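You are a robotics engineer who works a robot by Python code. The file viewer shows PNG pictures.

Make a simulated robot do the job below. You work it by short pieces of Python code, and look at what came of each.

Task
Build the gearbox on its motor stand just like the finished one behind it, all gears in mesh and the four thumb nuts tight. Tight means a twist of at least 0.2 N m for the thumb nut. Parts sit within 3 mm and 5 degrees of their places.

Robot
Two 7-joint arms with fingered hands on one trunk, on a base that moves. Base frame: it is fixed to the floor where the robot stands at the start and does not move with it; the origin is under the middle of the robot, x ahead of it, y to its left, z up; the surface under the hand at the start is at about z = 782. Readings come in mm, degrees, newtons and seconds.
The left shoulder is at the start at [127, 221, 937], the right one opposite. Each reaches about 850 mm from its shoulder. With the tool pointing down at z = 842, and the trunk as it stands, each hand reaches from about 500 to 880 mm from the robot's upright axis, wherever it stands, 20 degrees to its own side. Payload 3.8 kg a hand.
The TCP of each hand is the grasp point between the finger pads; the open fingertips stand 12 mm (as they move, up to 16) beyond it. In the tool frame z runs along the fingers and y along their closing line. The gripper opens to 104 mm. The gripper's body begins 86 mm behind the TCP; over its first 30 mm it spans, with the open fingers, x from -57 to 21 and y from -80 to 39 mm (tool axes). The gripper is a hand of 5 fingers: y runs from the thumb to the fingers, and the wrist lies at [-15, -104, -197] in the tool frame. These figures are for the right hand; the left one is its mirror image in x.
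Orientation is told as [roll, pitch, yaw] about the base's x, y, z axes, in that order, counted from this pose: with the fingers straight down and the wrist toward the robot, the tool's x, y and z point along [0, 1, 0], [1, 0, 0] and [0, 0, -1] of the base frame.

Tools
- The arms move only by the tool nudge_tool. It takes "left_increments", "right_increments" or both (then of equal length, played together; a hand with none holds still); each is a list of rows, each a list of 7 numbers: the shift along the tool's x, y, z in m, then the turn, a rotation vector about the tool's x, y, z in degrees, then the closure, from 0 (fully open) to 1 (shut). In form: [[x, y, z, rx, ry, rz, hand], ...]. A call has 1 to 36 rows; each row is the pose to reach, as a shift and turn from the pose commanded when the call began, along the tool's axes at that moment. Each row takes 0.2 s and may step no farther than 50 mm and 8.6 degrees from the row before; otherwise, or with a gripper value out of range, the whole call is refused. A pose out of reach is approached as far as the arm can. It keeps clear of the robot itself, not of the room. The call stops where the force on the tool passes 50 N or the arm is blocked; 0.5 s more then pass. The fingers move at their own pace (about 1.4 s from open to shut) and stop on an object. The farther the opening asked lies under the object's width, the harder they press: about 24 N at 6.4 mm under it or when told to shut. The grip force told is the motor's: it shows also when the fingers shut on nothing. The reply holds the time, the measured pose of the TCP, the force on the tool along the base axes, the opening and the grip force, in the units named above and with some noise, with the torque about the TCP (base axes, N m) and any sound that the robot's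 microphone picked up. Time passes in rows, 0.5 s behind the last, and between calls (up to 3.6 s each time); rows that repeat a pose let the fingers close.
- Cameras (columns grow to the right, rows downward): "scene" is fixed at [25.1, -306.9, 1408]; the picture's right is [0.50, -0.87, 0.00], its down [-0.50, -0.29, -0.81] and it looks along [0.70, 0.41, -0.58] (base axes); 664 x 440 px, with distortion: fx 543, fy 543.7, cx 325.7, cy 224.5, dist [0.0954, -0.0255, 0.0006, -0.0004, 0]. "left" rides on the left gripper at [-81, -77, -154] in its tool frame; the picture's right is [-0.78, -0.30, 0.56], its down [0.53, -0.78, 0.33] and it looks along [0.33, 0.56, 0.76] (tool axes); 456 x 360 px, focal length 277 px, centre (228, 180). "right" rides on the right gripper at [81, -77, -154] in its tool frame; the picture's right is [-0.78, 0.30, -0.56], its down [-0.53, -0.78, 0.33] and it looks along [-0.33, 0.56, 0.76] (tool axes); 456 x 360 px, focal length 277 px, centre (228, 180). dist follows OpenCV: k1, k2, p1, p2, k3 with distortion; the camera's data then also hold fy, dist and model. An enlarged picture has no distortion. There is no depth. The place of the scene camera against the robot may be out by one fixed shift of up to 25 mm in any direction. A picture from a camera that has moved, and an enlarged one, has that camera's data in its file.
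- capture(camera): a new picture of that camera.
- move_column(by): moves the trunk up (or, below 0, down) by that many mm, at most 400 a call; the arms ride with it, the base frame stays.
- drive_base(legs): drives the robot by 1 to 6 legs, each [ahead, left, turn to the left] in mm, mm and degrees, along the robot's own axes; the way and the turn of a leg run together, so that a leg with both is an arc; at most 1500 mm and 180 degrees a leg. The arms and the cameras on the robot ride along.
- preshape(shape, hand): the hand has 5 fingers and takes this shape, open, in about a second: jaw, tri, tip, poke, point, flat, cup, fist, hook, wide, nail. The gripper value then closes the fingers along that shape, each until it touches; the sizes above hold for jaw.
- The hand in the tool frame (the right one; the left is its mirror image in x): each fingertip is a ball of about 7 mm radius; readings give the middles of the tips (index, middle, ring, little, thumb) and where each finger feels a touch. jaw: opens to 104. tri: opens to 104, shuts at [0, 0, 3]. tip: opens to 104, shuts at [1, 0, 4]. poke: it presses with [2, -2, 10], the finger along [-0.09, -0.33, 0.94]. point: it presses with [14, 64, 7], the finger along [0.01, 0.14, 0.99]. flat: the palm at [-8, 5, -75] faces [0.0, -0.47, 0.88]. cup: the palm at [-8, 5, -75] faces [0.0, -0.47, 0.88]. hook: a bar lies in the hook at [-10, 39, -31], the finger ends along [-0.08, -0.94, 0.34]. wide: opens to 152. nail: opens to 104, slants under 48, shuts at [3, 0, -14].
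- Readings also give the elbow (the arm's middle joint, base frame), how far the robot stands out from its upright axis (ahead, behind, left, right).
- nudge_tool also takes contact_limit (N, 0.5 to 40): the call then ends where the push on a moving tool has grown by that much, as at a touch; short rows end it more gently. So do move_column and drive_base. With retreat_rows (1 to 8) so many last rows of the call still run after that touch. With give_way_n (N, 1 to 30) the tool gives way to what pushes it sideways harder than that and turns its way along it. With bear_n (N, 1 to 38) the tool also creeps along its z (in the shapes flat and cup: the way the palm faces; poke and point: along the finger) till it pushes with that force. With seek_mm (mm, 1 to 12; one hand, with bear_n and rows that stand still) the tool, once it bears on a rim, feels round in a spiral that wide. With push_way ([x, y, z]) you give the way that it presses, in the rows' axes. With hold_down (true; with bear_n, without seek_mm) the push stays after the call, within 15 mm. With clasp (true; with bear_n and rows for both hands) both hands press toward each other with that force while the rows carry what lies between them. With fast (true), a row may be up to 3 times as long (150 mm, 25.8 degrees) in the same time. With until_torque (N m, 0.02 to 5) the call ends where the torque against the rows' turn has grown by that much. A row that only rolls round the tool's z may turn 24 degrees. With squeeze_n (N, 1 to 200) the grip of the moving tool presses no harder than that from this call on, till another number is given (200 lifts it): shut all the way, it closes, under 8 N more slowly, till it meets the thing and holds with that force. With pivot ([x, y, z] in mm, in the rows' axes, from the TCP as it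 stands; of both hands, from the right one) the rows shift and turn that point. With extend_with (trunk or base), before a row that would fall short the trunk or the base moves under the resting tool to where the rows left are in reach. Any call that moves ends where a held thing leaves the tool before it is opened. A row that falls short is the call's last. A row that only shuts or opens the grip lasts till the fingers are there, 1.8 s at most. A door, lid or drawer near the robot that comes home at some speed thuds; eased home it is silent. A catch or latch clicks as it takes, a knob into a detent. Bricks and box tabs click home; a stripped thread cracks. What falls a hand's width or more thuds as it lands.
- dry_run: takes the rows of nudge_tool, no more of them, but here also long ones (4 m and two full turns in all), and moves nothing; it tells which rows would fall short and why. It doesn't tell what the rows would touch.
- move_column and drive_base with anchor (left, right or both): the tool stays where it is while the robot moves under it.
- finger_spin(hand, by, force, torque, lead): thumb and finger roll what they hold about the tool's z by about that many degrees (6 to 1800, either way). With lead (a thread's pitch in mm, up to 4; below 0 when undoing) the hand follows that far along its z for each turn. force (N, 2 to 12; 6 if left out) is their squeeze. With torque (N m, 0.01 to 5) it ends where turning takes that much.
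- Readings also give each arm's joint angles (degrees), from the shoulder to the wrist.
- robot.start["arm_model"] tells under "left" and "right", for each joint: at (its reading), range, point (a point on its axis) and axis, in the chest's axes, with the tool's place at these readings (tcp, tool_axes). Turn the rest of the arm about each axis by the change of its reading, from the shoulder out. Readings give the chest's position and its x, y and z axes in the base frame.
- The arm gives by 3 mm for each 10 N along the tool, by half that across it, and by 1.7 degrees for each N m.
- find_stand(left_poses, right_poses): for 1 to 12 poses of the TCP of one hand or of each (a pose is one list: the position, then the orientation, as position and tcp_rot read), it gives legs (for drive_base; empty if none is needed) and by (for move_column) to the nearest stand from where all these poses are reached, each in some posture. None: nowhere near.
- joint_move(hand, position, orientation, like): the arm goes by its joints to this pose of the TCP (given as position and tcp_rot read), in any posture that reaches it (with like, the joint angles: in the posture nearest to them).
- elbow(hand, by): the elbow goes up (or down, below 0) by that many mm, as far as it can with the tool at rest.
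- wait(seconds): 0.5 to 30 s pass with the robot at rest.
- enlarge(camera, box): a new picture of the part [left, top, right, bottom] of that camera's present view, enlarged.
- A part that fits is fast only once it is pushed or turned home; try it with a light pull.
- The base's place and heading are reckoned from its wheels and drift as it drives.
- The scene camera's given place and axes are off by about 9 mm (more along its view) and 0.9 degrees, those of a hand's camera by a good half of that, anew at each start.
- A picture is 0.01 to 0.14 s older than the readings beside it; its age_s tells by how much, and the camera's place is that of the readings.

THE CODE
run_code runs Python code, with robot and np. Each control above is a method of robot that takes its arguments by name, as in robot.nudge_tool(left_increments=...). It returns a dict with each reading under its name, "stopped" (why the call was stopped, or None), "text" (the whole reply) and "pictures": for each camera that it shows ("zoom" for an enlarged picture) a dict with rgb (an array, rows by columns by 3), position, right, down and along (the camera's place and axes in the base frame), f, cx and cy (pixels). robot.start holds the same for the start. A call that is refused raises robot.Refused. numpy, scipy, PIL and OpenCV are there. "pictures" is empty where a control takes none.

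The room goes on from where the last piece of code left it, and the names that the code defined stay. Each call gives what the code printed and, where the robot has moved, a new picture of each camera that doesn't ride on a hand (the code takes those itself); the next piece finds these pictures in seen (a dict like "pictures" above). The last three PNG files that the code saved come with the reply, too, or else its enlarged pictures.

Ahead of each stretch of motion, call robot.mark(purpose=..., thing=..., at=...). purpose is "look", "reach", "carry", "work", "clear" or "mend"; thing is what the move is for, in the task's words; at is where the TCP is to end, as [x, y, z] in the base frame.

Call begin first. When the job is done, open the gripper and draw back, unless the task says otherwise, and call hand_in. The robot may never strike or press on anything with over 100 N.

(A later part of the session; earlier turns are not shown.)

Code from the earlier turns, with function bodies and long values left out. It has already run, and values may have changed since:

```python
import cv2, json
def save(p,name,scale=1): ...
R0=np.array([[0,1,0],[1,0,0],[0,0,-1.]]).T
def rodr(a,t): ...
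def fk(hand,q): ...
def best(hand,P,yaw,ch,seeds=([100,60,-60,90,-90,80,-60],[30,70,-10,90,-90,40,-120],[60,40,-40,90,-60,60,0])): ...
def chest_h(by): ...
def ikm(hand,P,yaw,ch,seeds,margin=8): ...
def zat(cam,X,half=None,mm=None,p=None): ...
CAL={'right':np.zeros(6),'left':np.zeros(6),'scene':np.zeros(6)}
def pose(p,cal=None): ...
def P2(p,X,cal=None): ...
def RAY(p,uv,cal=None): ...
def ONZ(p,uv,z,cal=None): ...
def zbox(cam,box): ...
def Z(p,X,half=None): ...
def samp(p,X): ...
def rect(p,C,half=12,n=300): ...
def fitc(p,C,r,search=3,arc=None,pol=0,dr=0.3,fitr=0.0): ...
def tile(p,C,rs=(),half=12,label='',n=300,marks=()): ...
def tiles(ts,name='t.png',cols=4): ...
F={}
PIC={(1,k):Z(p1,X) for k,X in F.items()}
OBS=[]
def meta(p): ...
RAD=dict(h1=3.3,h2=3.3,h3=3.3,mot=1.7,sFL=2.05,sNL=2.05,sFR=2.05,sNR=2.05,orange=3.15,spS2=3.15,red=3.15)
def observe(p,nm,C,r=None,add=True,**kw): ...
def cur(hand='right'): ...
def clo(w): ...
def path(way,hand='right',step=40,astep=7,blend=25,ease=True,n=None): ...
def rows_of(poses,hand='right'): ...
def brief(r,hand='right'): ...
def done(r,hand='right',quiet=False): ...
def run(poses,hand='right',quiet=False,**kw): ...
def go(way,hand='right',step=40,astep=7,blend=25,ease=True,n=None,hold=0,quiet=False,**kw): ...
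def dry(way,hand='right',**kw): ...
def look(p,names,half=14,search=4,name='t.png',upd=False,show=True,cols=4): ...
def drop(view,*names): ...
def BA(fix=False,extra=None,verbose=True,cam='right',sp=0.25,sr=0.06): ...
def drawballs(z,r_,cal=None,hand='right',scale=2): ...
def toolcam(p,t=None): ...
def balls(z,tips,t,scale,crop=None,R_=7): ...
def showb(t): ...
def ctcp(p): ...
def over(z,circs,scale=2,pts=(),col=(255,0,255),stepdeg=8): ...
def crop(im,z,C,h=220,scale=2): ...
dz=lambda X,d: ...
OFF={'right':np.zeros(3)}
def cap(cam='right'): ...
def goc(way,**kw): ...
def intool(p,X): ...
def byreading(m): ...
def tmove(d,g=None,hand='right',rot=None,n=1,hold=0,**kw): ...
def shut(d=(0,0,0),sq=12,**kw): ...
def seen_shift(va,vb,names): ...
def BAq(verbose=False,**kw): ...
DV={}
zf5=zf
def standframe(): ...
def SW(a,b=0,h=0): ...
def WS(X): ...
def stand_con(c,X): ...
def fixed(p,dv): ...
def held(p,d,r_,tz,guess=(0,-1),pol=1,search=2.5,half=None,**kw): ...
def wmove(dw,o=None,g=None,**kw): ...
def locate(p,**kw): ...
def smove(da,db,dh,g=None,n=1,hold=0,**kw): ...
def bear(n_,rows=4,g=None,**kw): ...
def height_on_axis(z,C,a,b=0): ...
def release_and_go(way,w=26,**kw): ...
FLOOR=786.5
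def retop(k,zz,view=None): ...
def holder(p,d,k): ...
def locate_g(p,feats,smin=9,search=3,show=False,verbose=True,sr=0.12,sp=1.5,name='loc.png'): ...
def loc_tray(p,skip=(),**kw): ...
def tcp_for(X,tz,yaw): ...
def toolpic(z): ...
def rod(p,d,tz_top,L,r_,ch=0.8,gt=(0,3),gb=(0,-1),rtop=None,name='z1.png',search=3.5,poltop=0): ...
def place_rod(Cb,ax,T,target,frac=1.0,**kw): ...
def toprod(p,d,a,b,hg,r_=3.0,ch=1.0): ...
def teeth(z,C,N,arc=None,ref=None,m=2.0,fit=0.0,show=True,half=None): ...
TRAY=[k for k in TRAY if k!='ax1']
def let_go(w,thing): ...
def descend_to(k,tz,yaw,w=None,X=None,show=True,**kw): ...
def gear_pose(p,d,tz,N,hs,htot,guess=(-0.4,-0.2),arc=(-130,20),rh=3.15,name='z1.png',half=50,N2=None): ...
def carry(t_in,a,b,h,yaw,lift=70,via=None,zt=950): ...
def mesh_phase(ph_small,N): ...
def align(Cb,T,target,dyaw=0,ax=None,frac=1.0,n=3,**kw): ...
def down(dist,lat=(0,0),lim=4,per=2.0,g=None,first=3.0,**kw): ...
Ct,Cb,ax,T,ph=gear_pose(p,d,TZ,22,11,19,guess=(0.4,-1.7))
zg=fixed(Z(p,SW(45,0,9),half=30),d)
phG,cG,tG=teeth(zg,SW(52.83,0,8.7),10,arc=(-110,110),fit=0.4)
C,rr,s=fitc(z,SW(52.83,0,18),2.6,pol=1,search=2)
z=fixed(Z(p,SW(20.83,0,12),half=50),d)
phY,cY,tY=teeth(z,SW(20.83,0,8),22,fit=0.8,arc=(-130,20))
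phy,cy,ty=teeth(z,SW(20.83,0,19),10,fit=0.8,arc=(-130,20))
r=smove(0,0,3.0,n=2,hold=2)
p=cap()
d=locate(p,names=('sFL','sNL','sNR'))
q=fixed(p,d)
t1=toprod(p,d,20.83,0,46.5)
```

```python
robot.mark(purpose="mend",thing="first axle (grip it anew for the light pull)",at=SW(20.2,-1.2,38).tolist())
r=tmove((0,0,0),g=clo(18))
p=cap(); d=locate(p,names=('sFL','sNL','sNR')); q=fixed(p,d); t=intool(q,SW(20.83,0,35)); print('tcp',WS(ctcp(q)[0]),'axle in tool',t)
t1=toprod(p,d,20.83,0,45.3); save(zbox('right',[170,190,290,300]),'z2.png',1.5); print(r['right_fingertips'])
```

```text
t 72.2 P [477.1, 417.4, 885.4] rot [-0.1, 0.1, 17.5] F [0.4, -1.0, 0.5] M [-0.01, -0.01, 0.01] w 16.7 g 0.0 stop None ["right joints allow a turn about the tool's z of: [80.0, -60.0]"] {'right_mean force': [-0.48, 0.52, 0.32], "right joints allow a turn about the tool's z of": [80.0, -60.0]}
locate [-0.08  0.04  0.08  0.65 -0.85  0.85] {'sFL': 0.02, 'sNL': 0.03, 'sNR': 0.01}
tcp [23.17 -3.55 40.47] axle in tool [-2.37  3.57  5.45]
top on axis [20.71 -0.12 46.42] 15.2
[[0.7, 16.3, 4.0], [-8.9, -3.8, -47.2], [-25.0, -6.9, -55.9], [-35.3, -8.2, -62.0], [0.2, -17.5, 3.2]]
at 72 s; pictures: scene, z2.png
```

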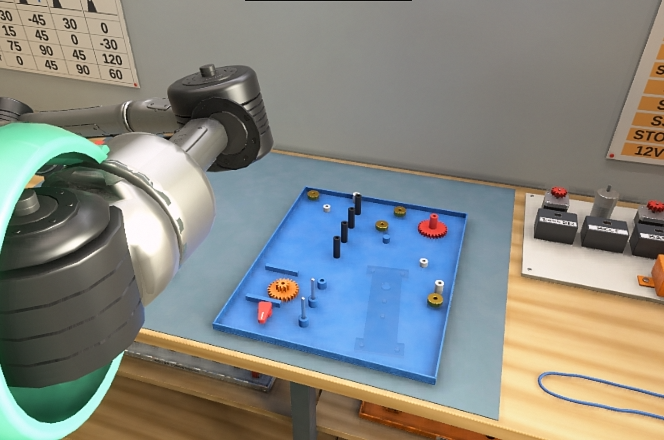

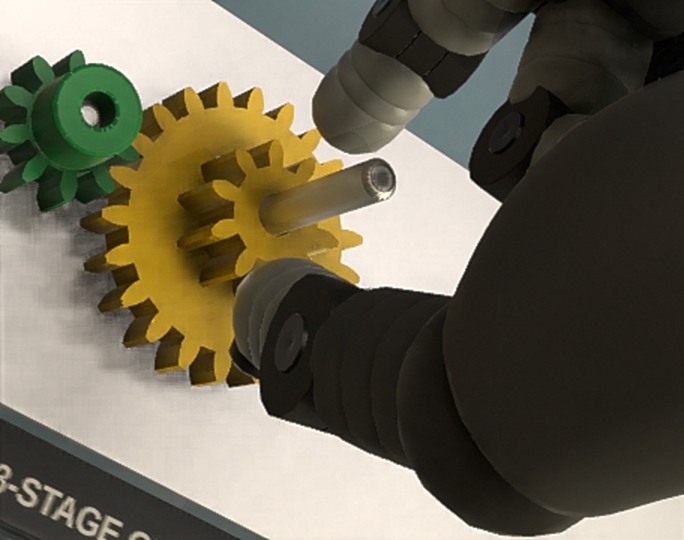

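```python
THIN=np.array([0.6,1.2,0])
e=t-THIN
r=tmove((e[0],e[1],2.5))
p=cap(); d=locate(p,names=('sFL','sNL','sNR')); q=fixed(p,d); t=intool(q,SW(20.83,0,35)); print('tcp',WS(ctcp(q)[0]),'axle in tool',t)
t1=toprod(p,d,20.83,0,45.3); save(zbox('right',[170,190,290,300]),'z2.png',1.5)
```

```text
t 72.9 P [483.7, 414.2, 885.0] rot [-0.1, 0.1, 17.5] F [0.0, 0.1, -0.6] M [0.0, -0.01, 0.0] w 16.9 g 0.0 stop None ["right joints allow a turn about the tool's z of: [90.0, -60.0]"] {"right joints allow a turn about the tool's z of": [90.0, -60.0]}
locate [-0.11  0.04  0.03  0.51 -1.32  0.41] {'sFL': 0.04, 'sNL': 0.05, 'sNR': 0.01}
tcp [18.42  0.86 40.17] axle in tool [ 2.42 -0.8   5.18]
top on axis [20.71 -0.12 46.36] 15.8
at 73 s; pictures: scene, z2.png
```

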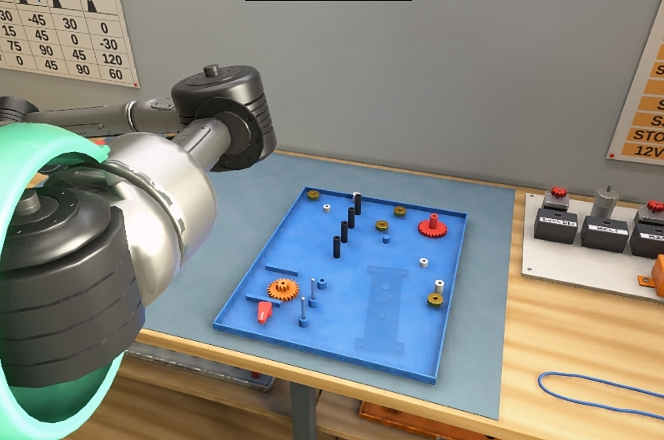

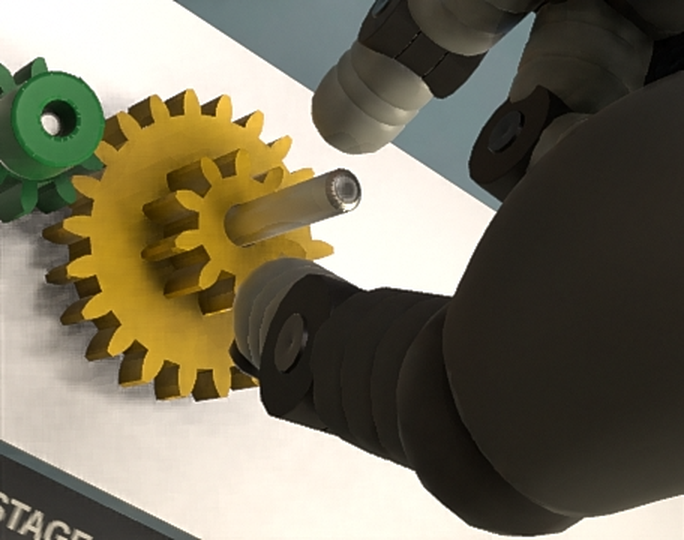

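```python
r=tmove((1.6,-1.8,1.5))
p=cap(); d=locate(p,names=('sFL','sNL','sNR')); q=fixed(p,d); t=intool(q,SW(20.83,0,35)); print('tcp',WS(ctcp(q)[0]),'axle in tool',t)
if abs(t[0]-0.7)<0.7:
    r=shut(sq=12); print(r['right_fingertips'])
    p=cap(); d=locate(p,names=('sFL','sNL','sNR')); q=fixed(p,d); print('tcp',WS(ctcp(q)[0])); t1=toprod(p,d,20.83,0,45.3)
save(zbox('right',[170,190,290,300]),'z2.png',1.5)
```

```text
t 73.4 P [479.7, 416.4, 884.1] rot [-0.1, 0.1, 17.5] F [0.3, -0.1, -0.3] M [0.01, 0.0, 0.0] w 16.9 g 0.1 stop None ["right joints allow a turn about the tool's z of: [90.0, -60.0]"] {"right joints allow a turn about the tool's z of": [90.0, -60.0]}
locate [-0.05  0.05 -0.06  1.34 -0.4   1.35] {'sFL': 0.03, 'sNL': 0.02, 'sNR': 0.01}
tcp [19.74 -1.49 38.35] axle in tool [1.08 1.53 3.34]
t 74.5 P [480.0, 416.4, 884.2] rot [-0.1, 0.1, 17.5] F [-0.2, -0.1, -0.6] M [0.02, -0.03, -0.02] w 2.1 g 10.0 stop None ["right joints allow a turn about the tool's z of: [90.0, -60.0]"] {'right_mean force': [0.31, 0.17, 0.19], 'right_touch': [[2.9, 3.2, 3.7], None, None, None, [1.8, -3.4, 3.4]], "right joints allow a turn about the tool's z of": [90.0, -60.0]}
[[2.2, 7.2, 5.0], [-9.0, -3.7, -49.6], [-25.1, -7.2, -56.7], [-37.3, -8.0, -63.1], [0.3, -8.1, 3.0]]
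locate [-0.04  0.03 -0.06  1.42 -0.32  1.28] {'sFL': 0.03, 'sNL': 0.03, 'sNR': 0.01}
tcp [19.52 -1.12 38.3 ]
top on axis [21.12  0.29 44.73] 10.9
at 75 s; pictures: scene, z2.png
```

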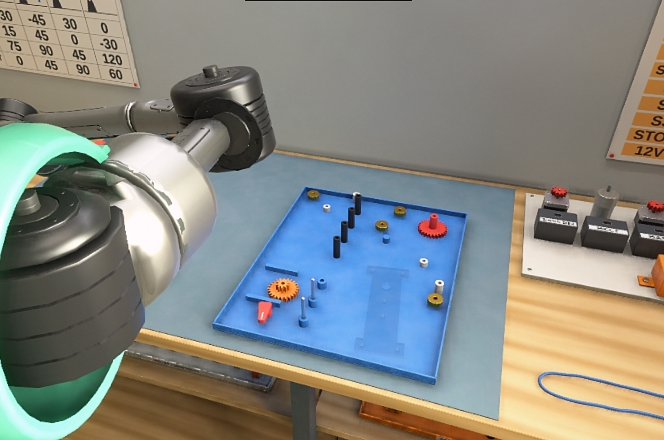

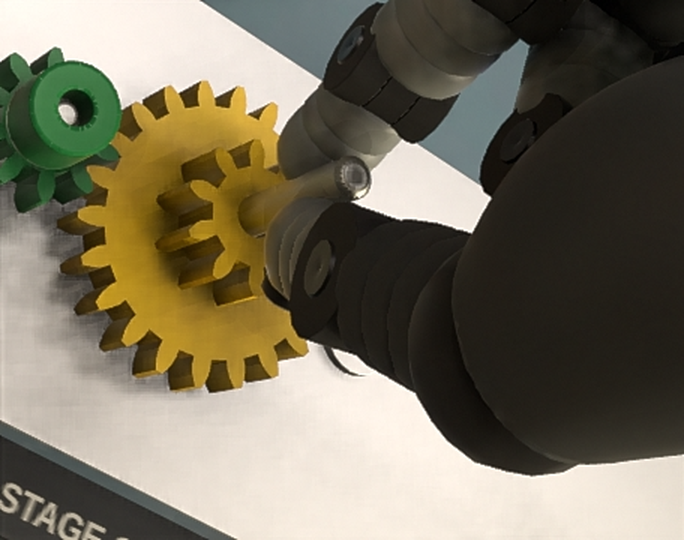

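```python
robot.mark(purpose="work",thing="first axle (light pull)",at=(cur()[0]+[0,0,3]).tolist())
r=smove(0,0,3.5,n=2,hold=2)
p=cap(); d=locate(p,names=('sFL','sNL','sNR')); q=fixed(p,d); print('tcp',WS(ctcp(q)[0])); t1=toprod(p,d,20.83,0,47.5)
save(zbox('right',[170,190,290,300]),'z2.png',1.5)
```

```text
t 75.8 P [480.5, 415.7, 886.5] rot [-0.1, 0.1, 17.5] F [0.4, -0.1, 0.0] M [0.01, 0.0, 0.04] w 0.2 g 5.6 stop None ["right joints allow a turn about the tool's z of: [90.0, -60.0]"] {'right_mean force': [-0.23, 0.02, -0.19], 'right_touch': [[2.2, 3.1, 3.2], None, None, None, [1.2, -2.8, 3.3]], "right joints allow a turn about the tool's z of": [90.0, -60.0]}
locate [-0.11  0.05  0.02  1.67 -0.07 -0.15] {'sFL': 0.03, 'sNL': 0.04, 'sNR': 0.01}
tcp [20.   -0.88 41.79]
top on axis [21.06  0.23 47.67] 9.5
at 76 s; pictures: scene, z2.png
```

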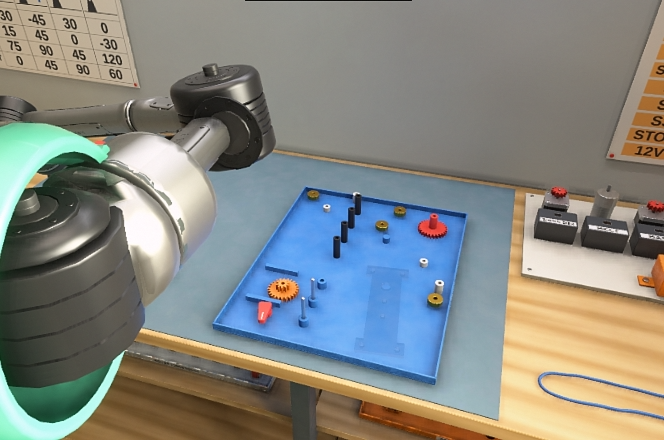

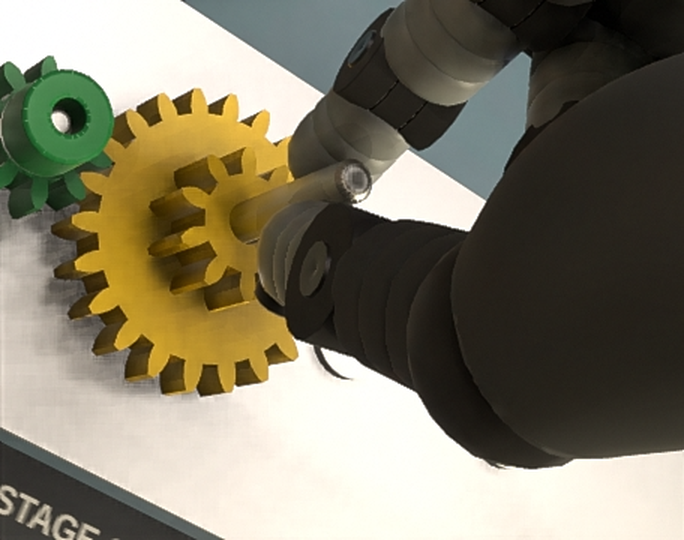

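```python
robot.mark(purpose="mend",thing="first axle (press home again)",at=(cur()[0]+[0,0,-4]).tolist())
r=smove(0,0,3.5,n=2)
r=down(11,(0,0),lim=5,per=1.2)
p=cap(); d=locate(p,names=('sFL','sNL','sNR')); q=fixed(p,d); print('tcp',WS(ctcp(q)[0])); t1=toprod(p,d,20.83,0,45.3)
save(zbox('right',[170,190,290,300]),'z2.png',1.5)
```

```text
t 76.3 P [481.1, 414.1, 889.1] rot [-0.1, 0.1, 17.5] F [0.4, 0.3, 0.1] M [-0.03, 0.02, 0.02] w 0.2 g 5.4 stop None ["right joints allow a turn about the tool's z of: [90.0, -60.0]"] {'right_touch': [[2.0, 3.0, 4.6], None, None, None, [0.2, -2.7, 3.6]], "right joints allow a turn about the tool's z of": [90.0, -60.0]}
t 78.8 P [480.5, 413.8, 880.3] rot [-0.1, 0.0, 17.5] F [1.3, -1.6, 3.0] M [0.0, 0.0, 0.01] w 1.7 g 12.6 stop None ["right joints allow a turn about the tool's z of: [80.0, -60.0]", 'heard: snap'] {'right_touch': [[1.5, 3.0, 3.9], None, None, None, [1.9, -2.5, 3.4]], "right joints allow a turn about the tool's z of": [80.0, -60.0]}
locate [-0.07  0.04  0.07  2.39 -0.34  1.26] {'sFL': 0.01, 'sNL': 0.03, 'sNR': 0.01}
tcp [18.81 -0.69 35.42]
top on axis [20.95  0.12 43.54] 9.6
at 79 s; pictures: scene, z2.png
```

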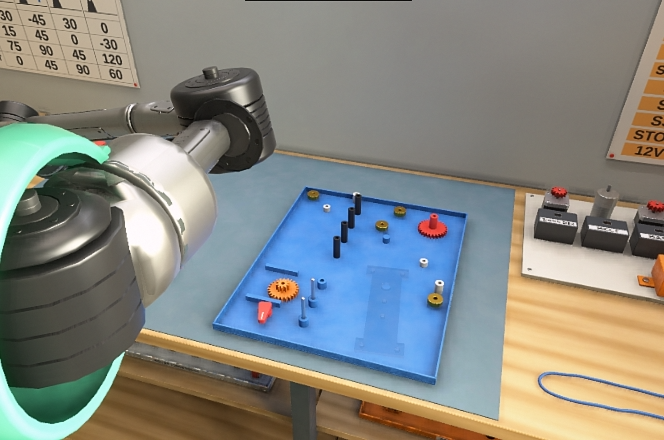

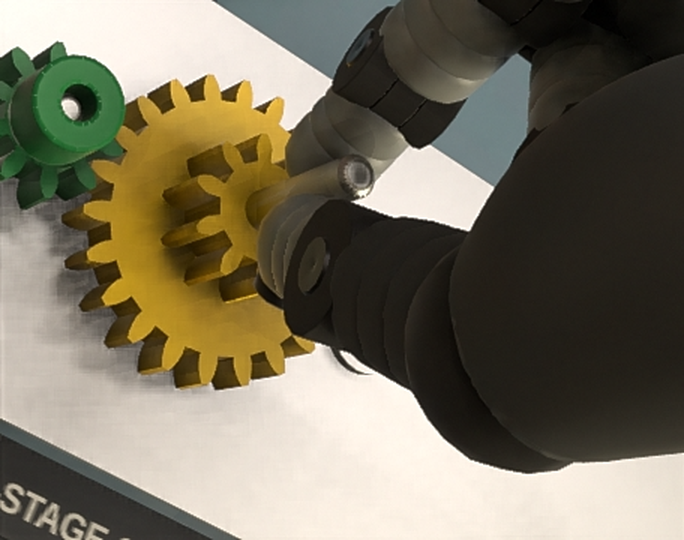

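```python
let_go(20,"first axle")
p=cap(); d=locate(p,names=('sFL','sNL','sNR')); t1=toprod(p,d,20.83,0,45.3)
z=fixed(Z(p,SW(20.83,0,12),half=50),d); phY,cY,tY=teeth(z,SW(20.83,0,8),22,fit=0.8,arc=(-130,20)); phy,cy,ty=teeth(z,SW(20.83,0,19),10,fit=0.8,arc=(-130,20)); print(phY,WS(cY),phy,WS(cy))
PINCH=np.array([0.7,0.3,0])
YA=-10
T=tcp_for(F['ax2'],-22,YA)
robot.mark(purpose="reach",thing="second axle",at=T.tolist())
P0=cur()[0]-OFF['right']; way=[(P0+[0,0,55],None),([570,120,930],YA),(T+[0,0,50],YA)]
dry(way+[(T,YA)],blend=45)
r=goc(way,blend=45)
p=cap(); d=loc_tray(p); q=fixed(p,d); print(intool(q,F['ax2'])); print(r['right_joint angles'])
o=look(p,['ax3'],search=4,show=False); save(p,'R.png',2); pa2=p; da2=d
```

```text
t 80.3 P [479.8, 415.6, 879.2] rot [-0.1, 0.1, 17.5] F [-0.4, -0.8, -0.1] M [0.01, 0.0, 0.01] w 23.0 g 0.0 stop None ["right joints allow a turn about the tool's z of: [80.0, -60.0]"] {'right_mean force': [0.51, -0.37, 1.25], "right joints allow a turn about the tool's z of": [80.0, -60.0]}
locate [-0.11  0.04  0.05  0.92 -0.21  0.76] {'sFL': 0.03, 'sNL': 0.04, 'sNR': 0.01}
top on axis [20.79 -0.04 45.31] 15.4
15.68181818181818 [20.89 -0.19  8.  ] 3.75 [20.89 -0.19 19.  ]
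every row is in reach
right fingertips at the last pose, as now bent (base frame): [[578.0, 21.0, 813.0], [554.0, 17.0, 866.0], [548.0, 1.0, 873.0], [545.0, -11.0, 880.0], [542.0, 27.0, 814.0]]
t 83.6 P [556.6, 23.8, 867.8] rot [0.1, -0.2, -10.2] F [-0.6, -0.7, -0.4] M [0.01, 0.01, 0.01] w 23.0 g 0.1 stop None ["right joints allow a turn about the tool's z of: [290.0, -50.0]"] {"right joints allow a turn about the tool's z of": [290.0, -50.0]}
locate [ 0.04  0.02  0.03  1.16  0.73 -1.  ] {'nutB': 0.03, 'nutC': 0.02, 'sl2': 0.02, 'sl3': 0.05, 'sl4': 0.04, 'orange': 0.03, 'ax2': 0.08}
[ 0.53  4.05 27.44]
[92.3, 84.4, -106.7, 129.0, -142.5, 74.1, -84.5]
ax3 [518.6   17.97 840.39] d [0.86 1.53 0.  ] r 2.10 s 13.5
at 84 s; pictures: scene, R.png
```

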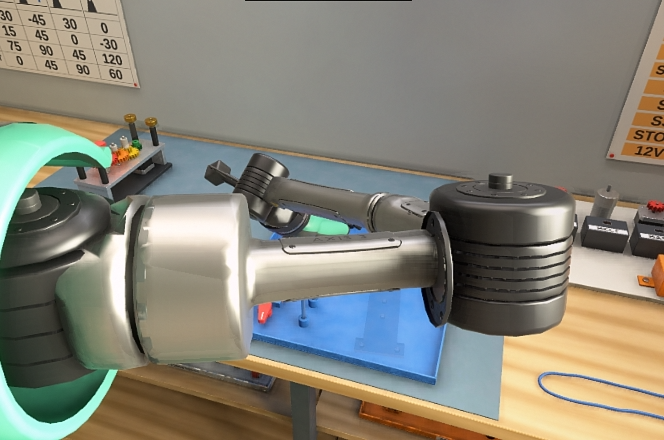

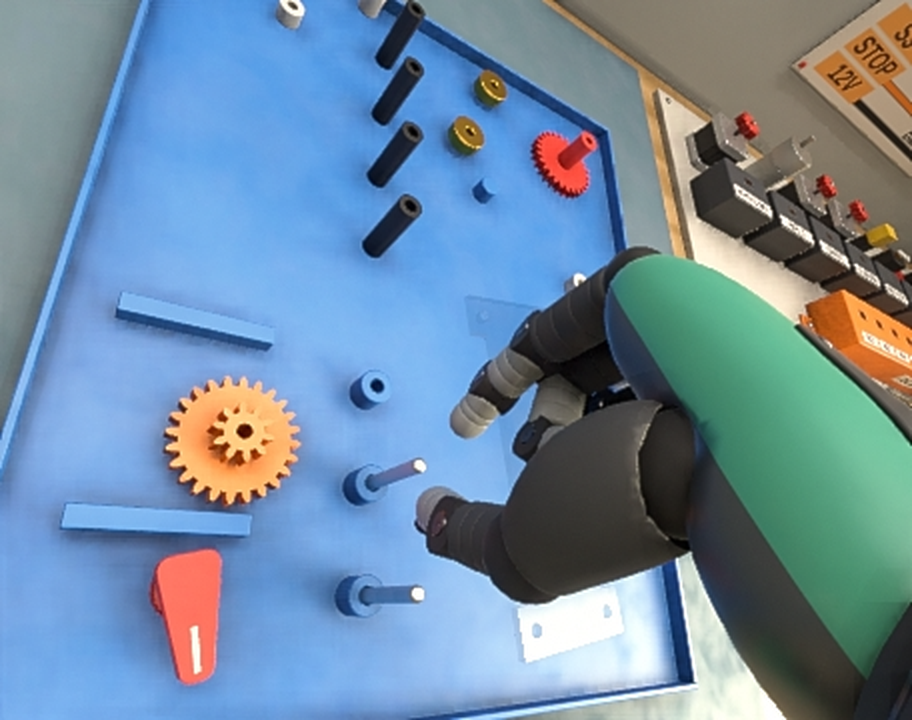

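```python
F['ax3']=ONZ(OBS[-1][1],OBS[-1][2],840.5,CAL['right']+da2); print(F['ax3'])
RAD['red']=3.1
X=ONZ(pa2,(589/2,139/2),822); z=Z(pa2,X); C,rr,s=observe(z,'red',X,pol=1,search=4); 
obs=[o_ for o_ in OBS if o_[0]=='red']
def triang(k):
    A=np.zeros((3,3));b=np.zeros(3);rs=[RAY(m,uv,CAL['right']+DV[m['view']]) for n,m,uv in OBS if n==k]
    for o,dd in rs: M=np.eye(3)-np.outer(dd,dd);A+=M;b+=M@o
    X=np.linalg.solve(A,b); return X,[round(float(np.linalg.norm(np.cross(X-o,dd))),2) for o,dd in rs]
print('red',triang('red')); F['red']=triang('red')[0]
PIC['ptr']=fixed(Z(pa2,ONZ(pa2,(187/2,615/2),800),half=48),da2); PIC['red']=fixed(Z(pa2,F['red']-[0,0,15]),da2); PIC['orange']=fixed(Z(pa2,F['orange']-[0,0,5],half=46),da2)
p,d,t=descend_to('ax2',-22,YA,w=20)
```

```text
[517.95  16.58 840.5 ]
red (array([847.59, -66.62, 821.56]), [0.61, 0.61])
t 85.2 P [560.8, 22.1, 817.8] rot [0.1, -0.2, -10.2] F [-0.3, -0.1, 0.3] M [-0.02, 0.0, -0.01] w 23.0 g 0.0 stop None ["right joints allow a turn about the tool's z of: [290.0, -50.0]"] {"right joints allow a turn about the tool's z of": [290.0, -50.0]}
locate [ 0.09 -0.02 -0.04 -0.34  1.27 -0.74] {'nutB': 0.01, 'nutC': 0.01, 'sl3': 0.02, 'sl4': 0.03, 'orange': 0.01}
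ax2 in tool [  1.33   0.06 -22.28]
at 85 s; pictures: scene, z1.png
```

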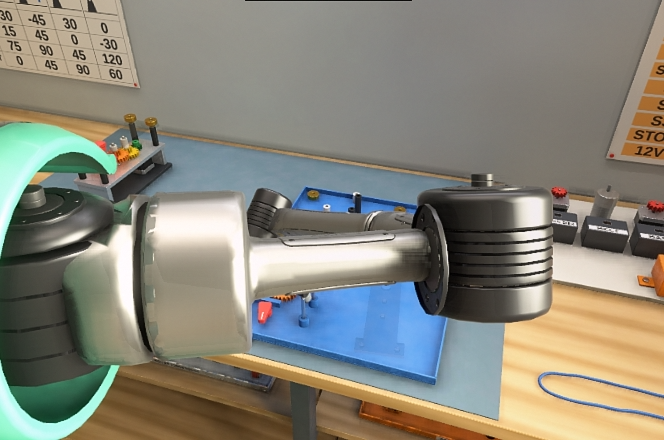

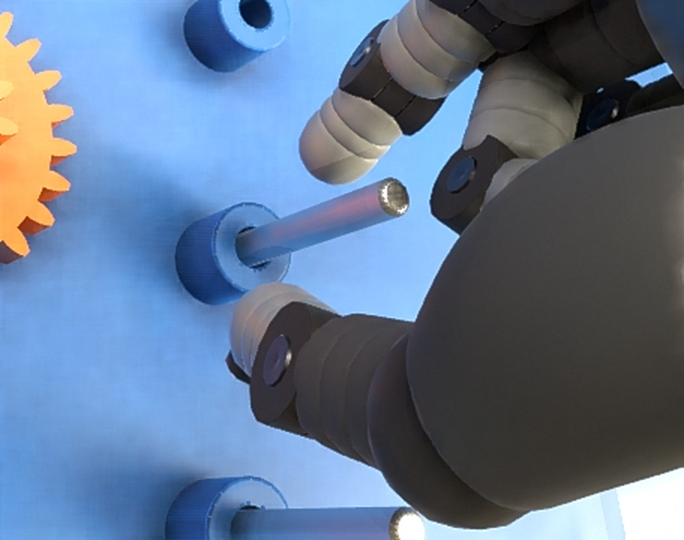

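```python
def held_ok(r): 
    t=r.get('right_touch'); return t is not None and t[0] is not None and t[4] is not None
r=shut(sq=14); print(r['right_fingertips']); 
p=cap(); d=loc_tray(p,skip=['ax2']); TZ=intool(fixed(p,d),F['ax2'])[2]; print(TZ); save(zbox('right',[185,190,295,300]),'z2.png',1.5)
tt=r.get('right_touch')
if held_ok(r) and abs((tt[0][0]+tt[4][0])/2-0.7)<2.0:
    TRAY.remove('ax2')
    robot.mark(purpose="carry",thing="second axle into the middle hole",at=SW(-13.17,0,23).tolist())
    r=carry([0.7,0.5,TZ+54],-13.17,0,62,17.5,lift=55,zt=942)
    p=cap(); d=locate(p,names=('sFL','sNL','sFR','sNR','h2','h3'),show=True)
    Ct,Cb,ax,T=rod(p,d,TZ,54,3.0,ch=1.0,gt=(1,1.5),gb=(1,0),search=4)
```

```text
t 86.9 P [561.0, 21.8, 818.0] rot [0.0, -0.2, -10.2] F [-0.7, -0.2, 0.7] M [0.02, 0.03, 0.0] w 4.8 g 11.3 stop None ["right joints allow a turn about the tool's z of: [290.0, -50.0]"] {'right_mean force': [0.25, -0.01, 0.16], 'right_touch': [[2.0, 2.8, 3.0], None, None, None, [1.3, -2.0, 2.8]], "right joints allow a turn about the tool's z of": [290.0, -50.0]}
[[1.4, 8.0, 3.9], [-8.8, -3.1, -51.8], [-25.8, -7.4, -59.3], [-35.6, -7.5, -65.1], [0.6, -7.2, 2.0]]
locate [ 0.1  -0.02 -0.05 -0.32  1.3  -0.74] {'nutB': 0.02, 'nutC': 0.02, 'sl3': 0.02, 'sl4': 0.03, 'orange': 0.01}
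-22.11769677480986
t 90.2 P [493.2, 382.5, 942.0] rot [0.1, 0.2, 17.7] F [0.3, -0.8, 0.7] M [0.02, -0.01, 0.0] w 5.0 g 6.3 stop None ["right joints allow a turn about the tool's z of: [110.0, -60.0]"] {'right_touch': [[2.2, 3.1, 3.1], None, None, None, [3.6, -3.3, 3.0]], "right joints allow a turn about the tool's z of": [110.0, -60.0]}
locate [-0.07  0.02  0.01  0.17 -1.03  0.71] {'sFL': 0.02, 'sNL': 0.01, 'sNR': 0.03, 'h2': 0.05, 'h3': 0.01}
tool top [  4.37   2.63 -21.12] bottom [ 3.46 -1.14 30.89] | stand top [-10.25   4.13 118.77] bottom [-11.17  -0.04  66.78] lean(a,b) deg [1.01 4.58]
at 90 s; pictures: scene, z2.png, loc.png, z1.png
```

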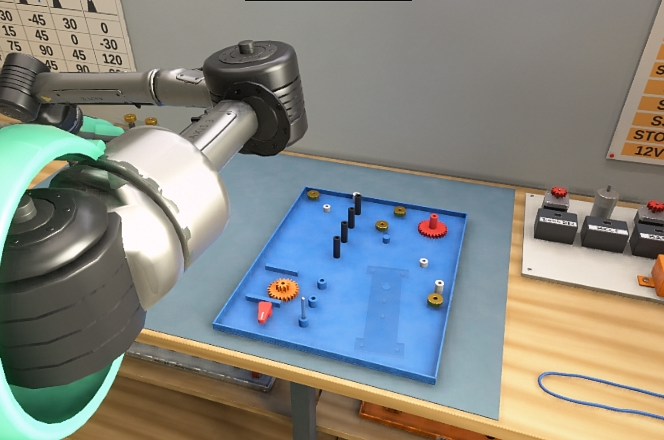

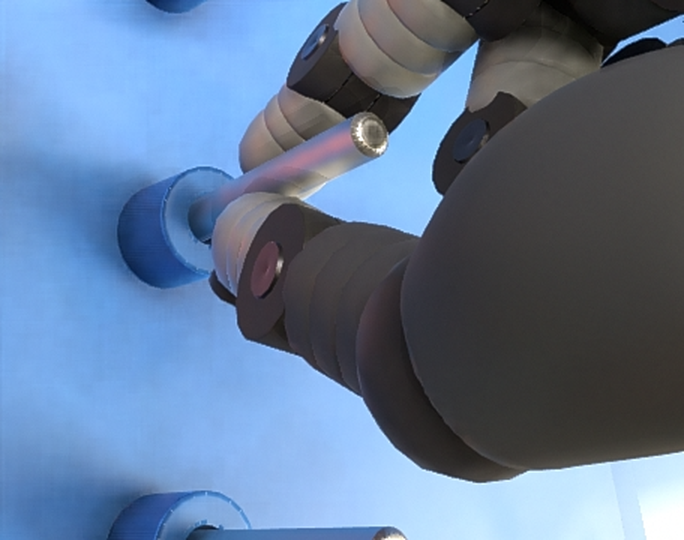

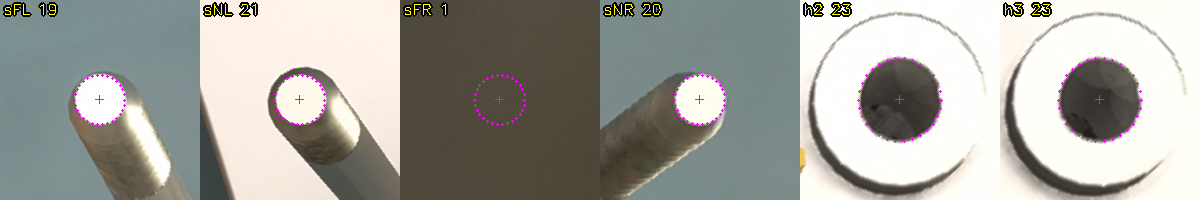

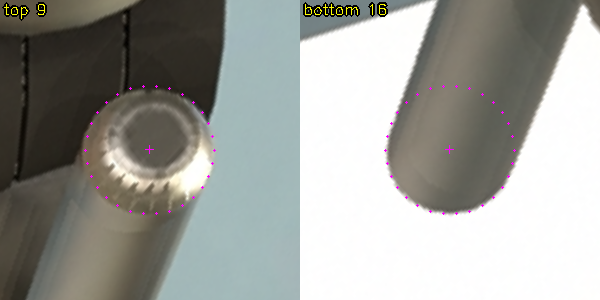

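```python
r=place_rod(Cb,ax,T,SW(-13.17,0,3.0),step=25)
p=cap(); d=locate(p,names=('sFL','sNL','sFR','sNR','h3'),show=True)
Ct,Cb,ax,T=rod(p,d,TZ,54,3.0,ch=1.0,gt=(4.4,2.6),gb=(3.5,-1.1),search=2.5)
save(zbox('right',[170,190,290,300]),'z2.png',1.5)
```

```text
t 91.7 P [491.1, 378.8, 879.4] rot [1.4, -4.3, 17.6] F [-0.6, 0.0, 1.1] M [0.0, 0.02, -0.02] w 4.3 g 6.3 stop None ["right joints allow a turn about the tool's z of: [120.0, -60.0]"] {'right_touch': [[2.9, 3.0, 2.9], None, None, None, [4.0, -2.5, 3.1]], "right joints allow a turn about the tool's z of": [120.0, -60.0]}
locate [-0.24  0.01  0.07 -0.21 -0.18  0.47] {'sFL': 0.04, 'sNL': 0.05, 'sNR': 0.02}
tool top [  6.91   0.9  -21.18] bottom [ 5.17 -2.23 30.84] | stand top [-10.88  -2.64  55.8 ] bottom [-11.51  -2.18   3.66] lean(a,b) deg [ 0.68 -0.51]
at 92 s; pictures: scene, loc.png, z1.png, z2.png
```

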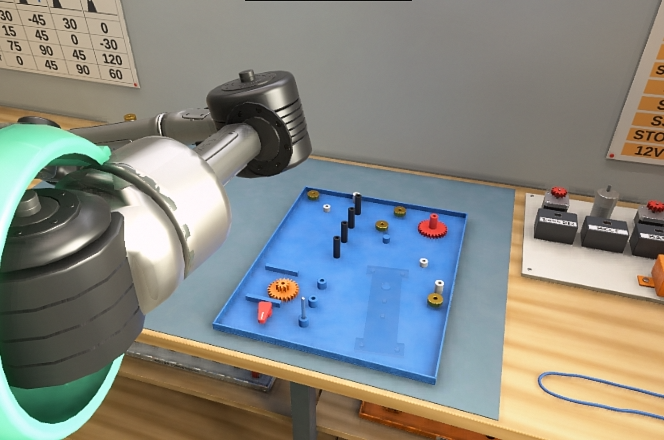

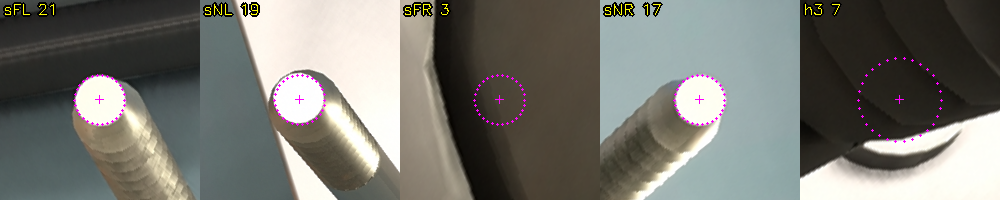

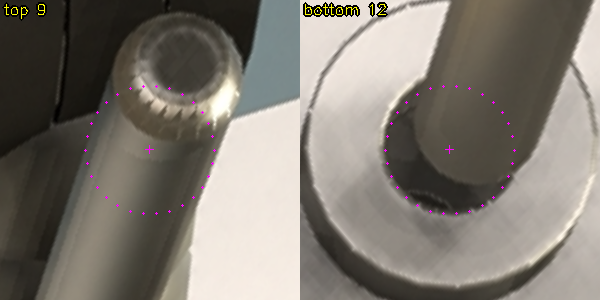

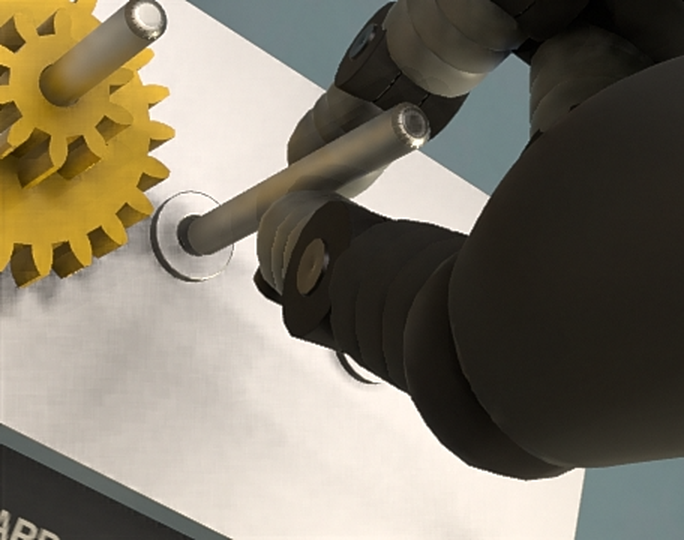

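```python
Ct,Cb,ax,T=rod(p,d,TZ,54,3.0,ch=1.0,gt=(4.55,3.8),gb=(3.5,-1.3),search=0.75)
```

```text
tool top [  4.7    3.79 -21.12] bottom [ 3.45 -1.21 30.89] | stand top [-13.05   0.27  55.88] bottom [-13.21  -1.13   3.65] lean(a,b) deg [0.17 1.54]
at 92 s; pictures: z1.png
```

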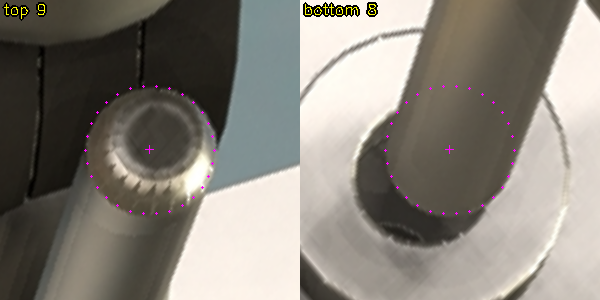

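```python
r=down(16,(0.05,0.9),lim=4,per=1.5)
p=cap(); d=locate(p,names=('sFL','sNL','sNR')); q=fixed(p,d); print('tcp',WS(ctcp(q)[0])); t1=toprod(p,d,-13.17,0,45.3)
save(zbox('right',[170,190,290,300]),'z2.png',1.5)
```

```text
t 95.1 P [494.6, 378.0, 864.2] rot [1.2, -4.3, 17.4] F [2.0, -3.6, 0.4] M [-0.02, 0.0, -0.01] w 2.4 g 13.9 stop stopped in row 13 (right hand): the force on the tool changed by as much as was asked; the commanded pose now lies on the row's line, as far along as the tool got ["right joints allow a turn about the tool's z of: [120.0, -60.0]", 'heard: snap', "stopped in row 13 (right hand): the force on the tool changed by as much as was asked; the commanded pose now lies on the row's line, as far along as the tool got"] {"right joints allow a turn about the tool's z of": [120.0, -60.0]}
locate [-0.05  0.02  0.02  1.65 -0.28 -0.17] {'sFL': 0.04, 'sNL': 0.05, 'sNR': 0.01}
tcp [-20.8    1.29  19.28]
top on axis [-12.89   0.22  45.37] 10.3
at 95 s; pictures: scene, z2.png
```

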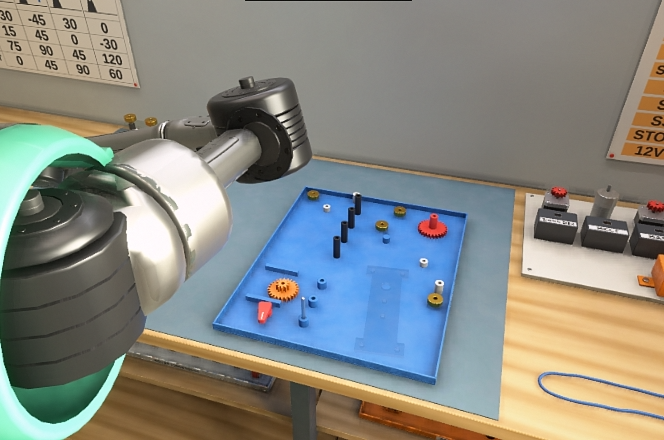

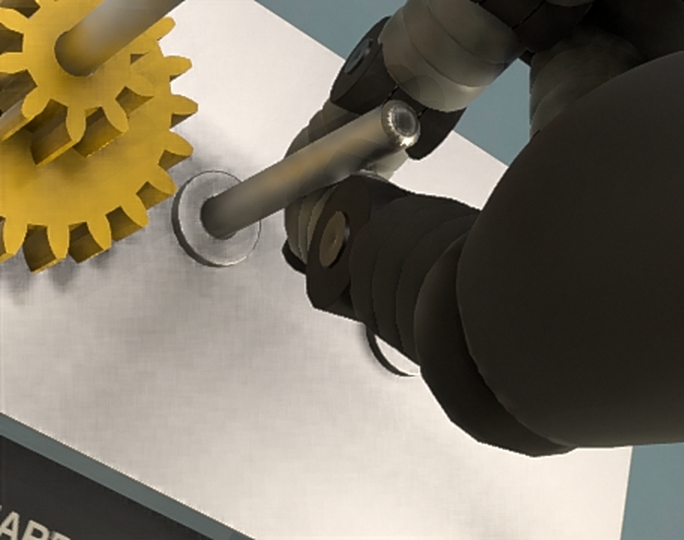

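```python
def ray_tool(z,uv):
    q=toolpic(z); o,dd=RAY(q,uv); return R0.T@o,R0.T@dd
o_,dd=ray_tool(zf5,(743/2,233/2)); print('knuckle disc',[o_+dd*(x-o_[0])/dd[0] for x in(-1,-3)])
let_go(24,"second axle")
p=cap(); d=locate(p,names=('sFL','sNL','sNR')); t1=toprod(p,d,-13.17,0,45.3); t1=toprod(p,d,20.83,0,45.3)
YA=0
T=tcp_for(F['spS2'],0,YA)
robot.mark(purpose="reach",thing="short spacer",at=T.tolist())
P0=cur()[0]-OFF['right']; way=[(P0+[0,0,65],None),([640,100,930],YA,clo(28)),([730,-70,880],YA),(T+[0,0,35],YA)]
dry(way+[(T,YA)],blend=45)
r=goc(way,blend=45)
p=cap(); TRAY.append('red'); d=loc_tray(p,skip=['spS2','spT2'],show=True); print(r['right_joint angles']); save(p,'R.png',2)
o=look(p,['spS2','spT2','nutD','red'],search=4); print(triang('spS2'),triang('spT2'),triang('nutD'),triang('red'))
```

```text
knuckle disc [array([ -1.  ,   0.29, -36.58]), array([ -3.  ,   2.22, -33.7 ])]
t 96.9 P [494.6, 378.2, 864.1] rot [1.2, -4.3, 17.6] F [-0.1, 0.4, 0.1] M [0.0, -0.01, 0.0] w 22.9 g 0.0 stop None ["right joints allow a turn about the tool's z of: [120.0, -60.0]"] {'right_mean force': [0.53, -0.49, 0.02], "right joints allow a turn about the tool's z of": [120.0, -60.0]}
locate [-0.08  0.02  0.02  1.55 -0.26 -0.21] {'sFL': 0.05, 'sNL': 0.05, 'sNR': 0.02}
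top on axis [-13.2   -0.02  45.38] 12.8
top on axis [20.85  0.01 45.38] 15.2
every row is in reach
right fingertips at the last pose, as now bent (base frame): [[759.0, -92.0, 793.0], [736.0, -101.0, 845.0], [733.0, -117.0, 853.0], [731.0, -128.0, 859.0], [720.0, -92.0, 794.0]]
t 101.2 P [738.8, -92.4, 831.8] rot [-0.1, 0.1, -0.1] F [0.4, -0.4, 0.8] M [0.02, -0.01, -0.02] w 26.9 g 0.0 stop None ["right joints allow a turn about the tool's z of: [100.0, -10.0]"] {"right joints allow a turn about the tool's z of": [100.0, -10.0]}
locate [ 0.05 -0.03 -0.1   0.57  0.58  1.71] {'nutB': 0.14, 'nutC': 0.08, 'sl2': 0.07, 'red': 0.09}
[93.5, 78.1, -110.1, 83.2, -118.9, 38.8, -127.7]
spS2 [743.1 -90.1 796.3] d [-0.56  2.23  0.  ] r 3.25 s 17.6
spT2 [ 690.23 -137.15  806.2 ] d [-0.31  0.48  0.  ] r 3.25 s 22.7
red [848.11 -65.93 821.56] d [0.52 0.69 0.  ] r 3.10 s 16.8
(array([742.13, -90.02, 798.57]), [0.32, 0.32]) (array([ 690.73, -137.63,  806.23]), [0.19, 0.19]) (array([ 660.2 , -142.18,  799.57]), [0.02, 0.02]) (array([847.44, -66.51, 821.66]), [0.62, 0.6, 0.03])
at 101 s; pictures: scene, loc.png, R.png, t.png
```

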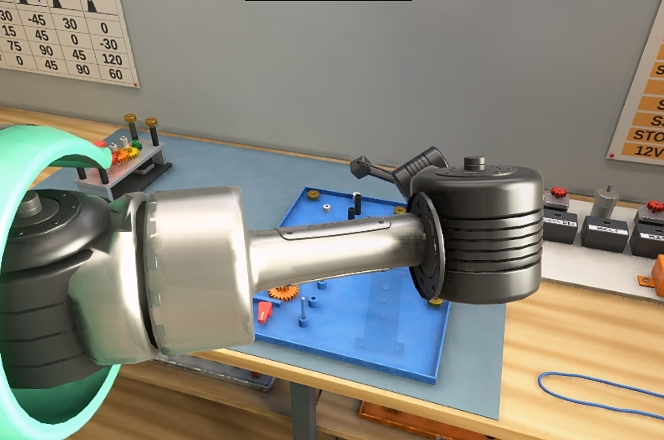

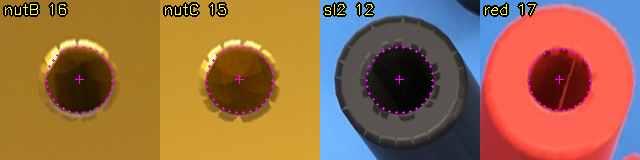

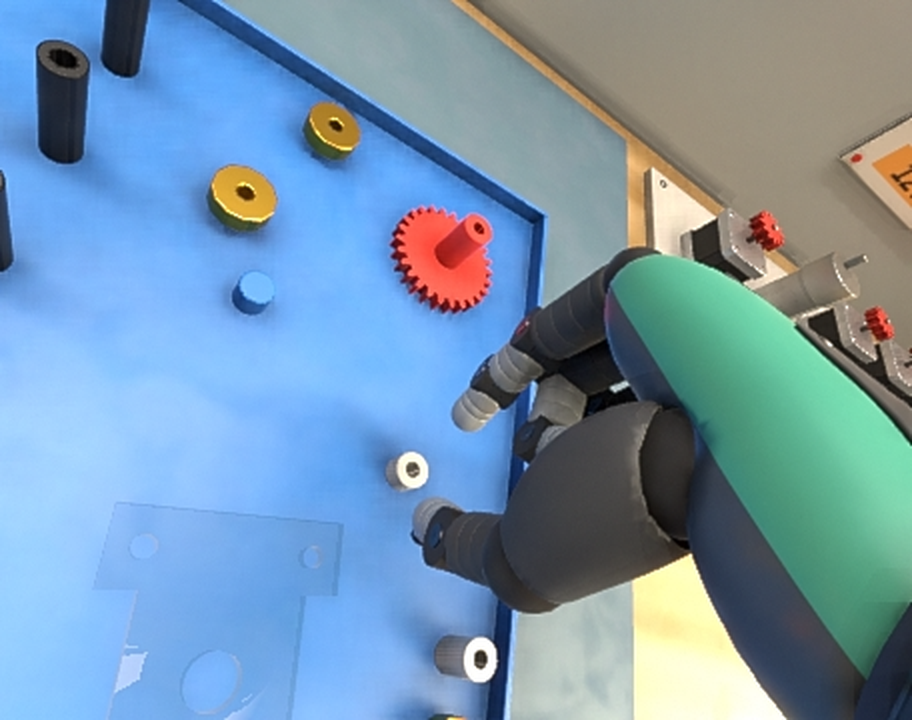

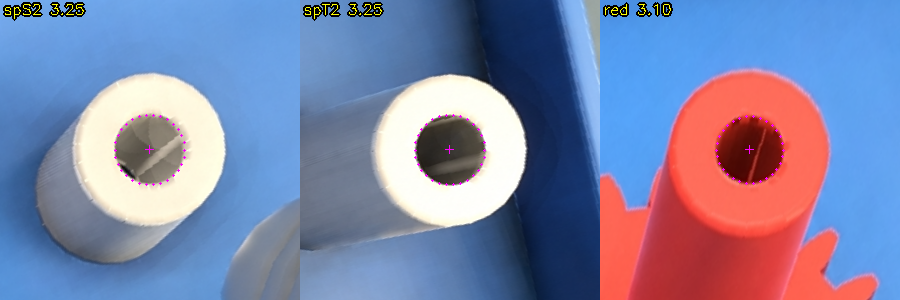

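```python
F['spT2']=triang('spT2')[0]; F['red']=triang('red')[0]
d=loc_tray(p,skip=['spS2']); 
def top_and_foot(p,d,k,r_,hguess):
    z=fixed(Z(p,F[k]),d); C,_,s=fitc(z,F[k],RAD[k],pol=1,search=4)
    z2=fixed(Z(p,C-[0,0,hguess]),d); B=C.copy(); B[2]=FLOOR; Cb,_,s2=fitc(z2,B,r_,search=1.5,arc=(-80,80))
    o,dd=RAY(z,P2(z,C)); t=((Cb-o)[:2]@dd[:2])/(dd[:2]@dd[:2]); print(k,'top ray at map height',C,'foot',Cb,'-> top',o+t*dd,'height %.2f'%((o+t*dd)[2]-FLOOR)); return C,tile(z2,Cb,[r_],half=12)
C,t1=top_and_foot(p,d,'spS2',7,10); F['spS2']=C
C2,t2=top_and_foot(p,d,'spT2',7,20); tiles([t1,t2],'z2.png')
PIC['red']=fixed(Z(p,F['red']-[0,0,18],half=40),d); PIC['platefar']=fixed(zbox('right',[35,235,190,360]),d)
PINCH=np.array([0.7,-0.3,0])
p,d,t=descend_to('spS2',1.3,YA,w=26)
```

```text
locate [ 0.04 -0.   -0.08  0.45  0.58  1.62] {'nutB': 0.16, 'nutC': 0.06, 'sl2': 0.12, 'spT2': 0.04, 'red': 0.05}
spS2 top ray at map height [743.35 -90.77 796.3 ] foot [743.41 -90.87 786.5 ] -> top [743.43 -90.84 796.12] height 9.62
spT2 top ray at map height [ 690.79 -137.61  806.23] foot [ 690.56 -137.96  786.5 ] -> top [ 690.86 -137.89  805.84] height 19.34
t 102.4 P [743.9, -94.5, 797.6] rot [0.0, 0.1, -0.1] F [0.7, 0.6, 0.5] M [0.01, -0.01, -0.01] w 26.2 g 0.0 stop None ["right joints allow a turn about the tool's z of: [100.0, -10.0]"] {'right_touch': [[2.9, 21.7, 12.9], None, None, None, None], "right joints allow a turn about the tool's z of": [100.0, -10.0]}
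locate [ 0.14  0.04 -0.06 -0.34 -0.05 -1.32] {'nutB': 0.1, 'nutC': 0.03, 'spS2': 0.08, 'spT2': 0.07, 'red': 0.11}
spS2 in tool [ 1.63 -1.41  1.79]
at 102 s; pictures: scene, z2.png, z1.png
```

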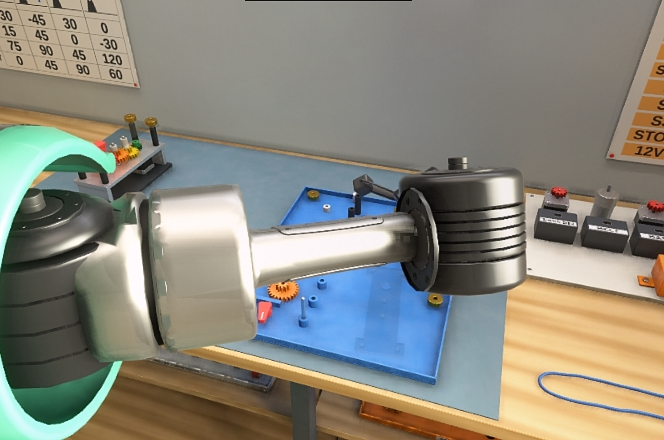

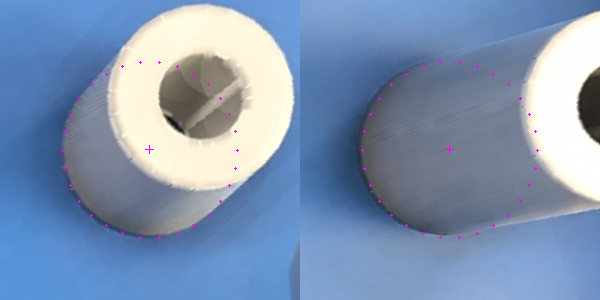

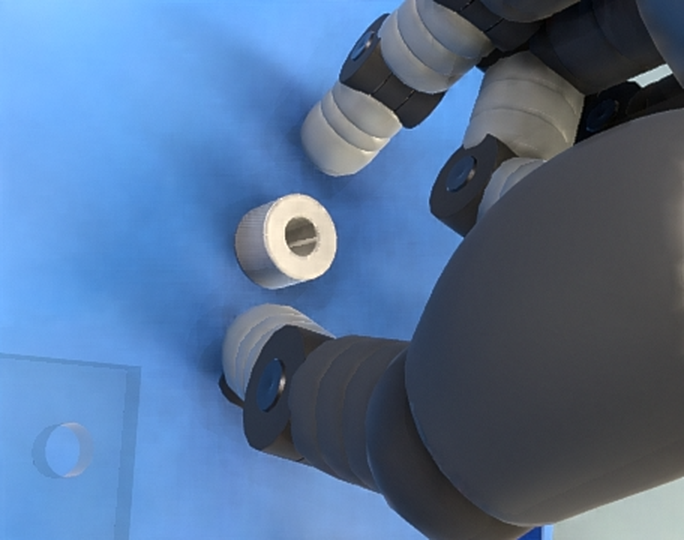

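```python
r=shut((0.7,-0.5,0),sq=8); print(r['right_fingertips'])
p=cap(); d=loc_tray(p,skip=['spS2']); TZ=intool(fixed(p,d),F['spS2'])[2]; print(TZ)
C,t,z,rr,s=held(p,d,3.2,TZ,guess=(0.8,-0.5)); print(t,s)
save(zbox('right',[185,190,275,280]),'z1.png',1.5)
```

```text
t 104.1 P [742.2, -95.1, 797.7] rot [-0.1, 0.1, -0.1] F [-0.2, -0.8, 0.5] M [0.0, 0.03, -0.01] w 8.0 g 8.1 stop None ["right joints allow a turn about the tool's z of: [100.0, -10.0]"] {'right_touch': [[2.0, 4.0, 4.3], None, None, None, [0.0, -8.4, 3.2]], "right joints allow a turn about the tool's z of": [100.0, -10.0]}
[[2.2, 9.2, 4.0], [-8.8, -2.7, -51.5], [-25.0, -6.7, -60.0], [-35.4, -7.8, -65.8], [-0.3, -14.6, 2.9]]
locate [ 0.13  0.08 -0.16 -0.29 -0.34 -0.49] {'nutB': 0.08, 'nutC': 0.06, 'spT2': 0.03, 'red': 0.15}
1.7558559006371801
[ 1.25 -1.89  1.76] 12.682607
at 104 s; pictures: scene, z1.png
```

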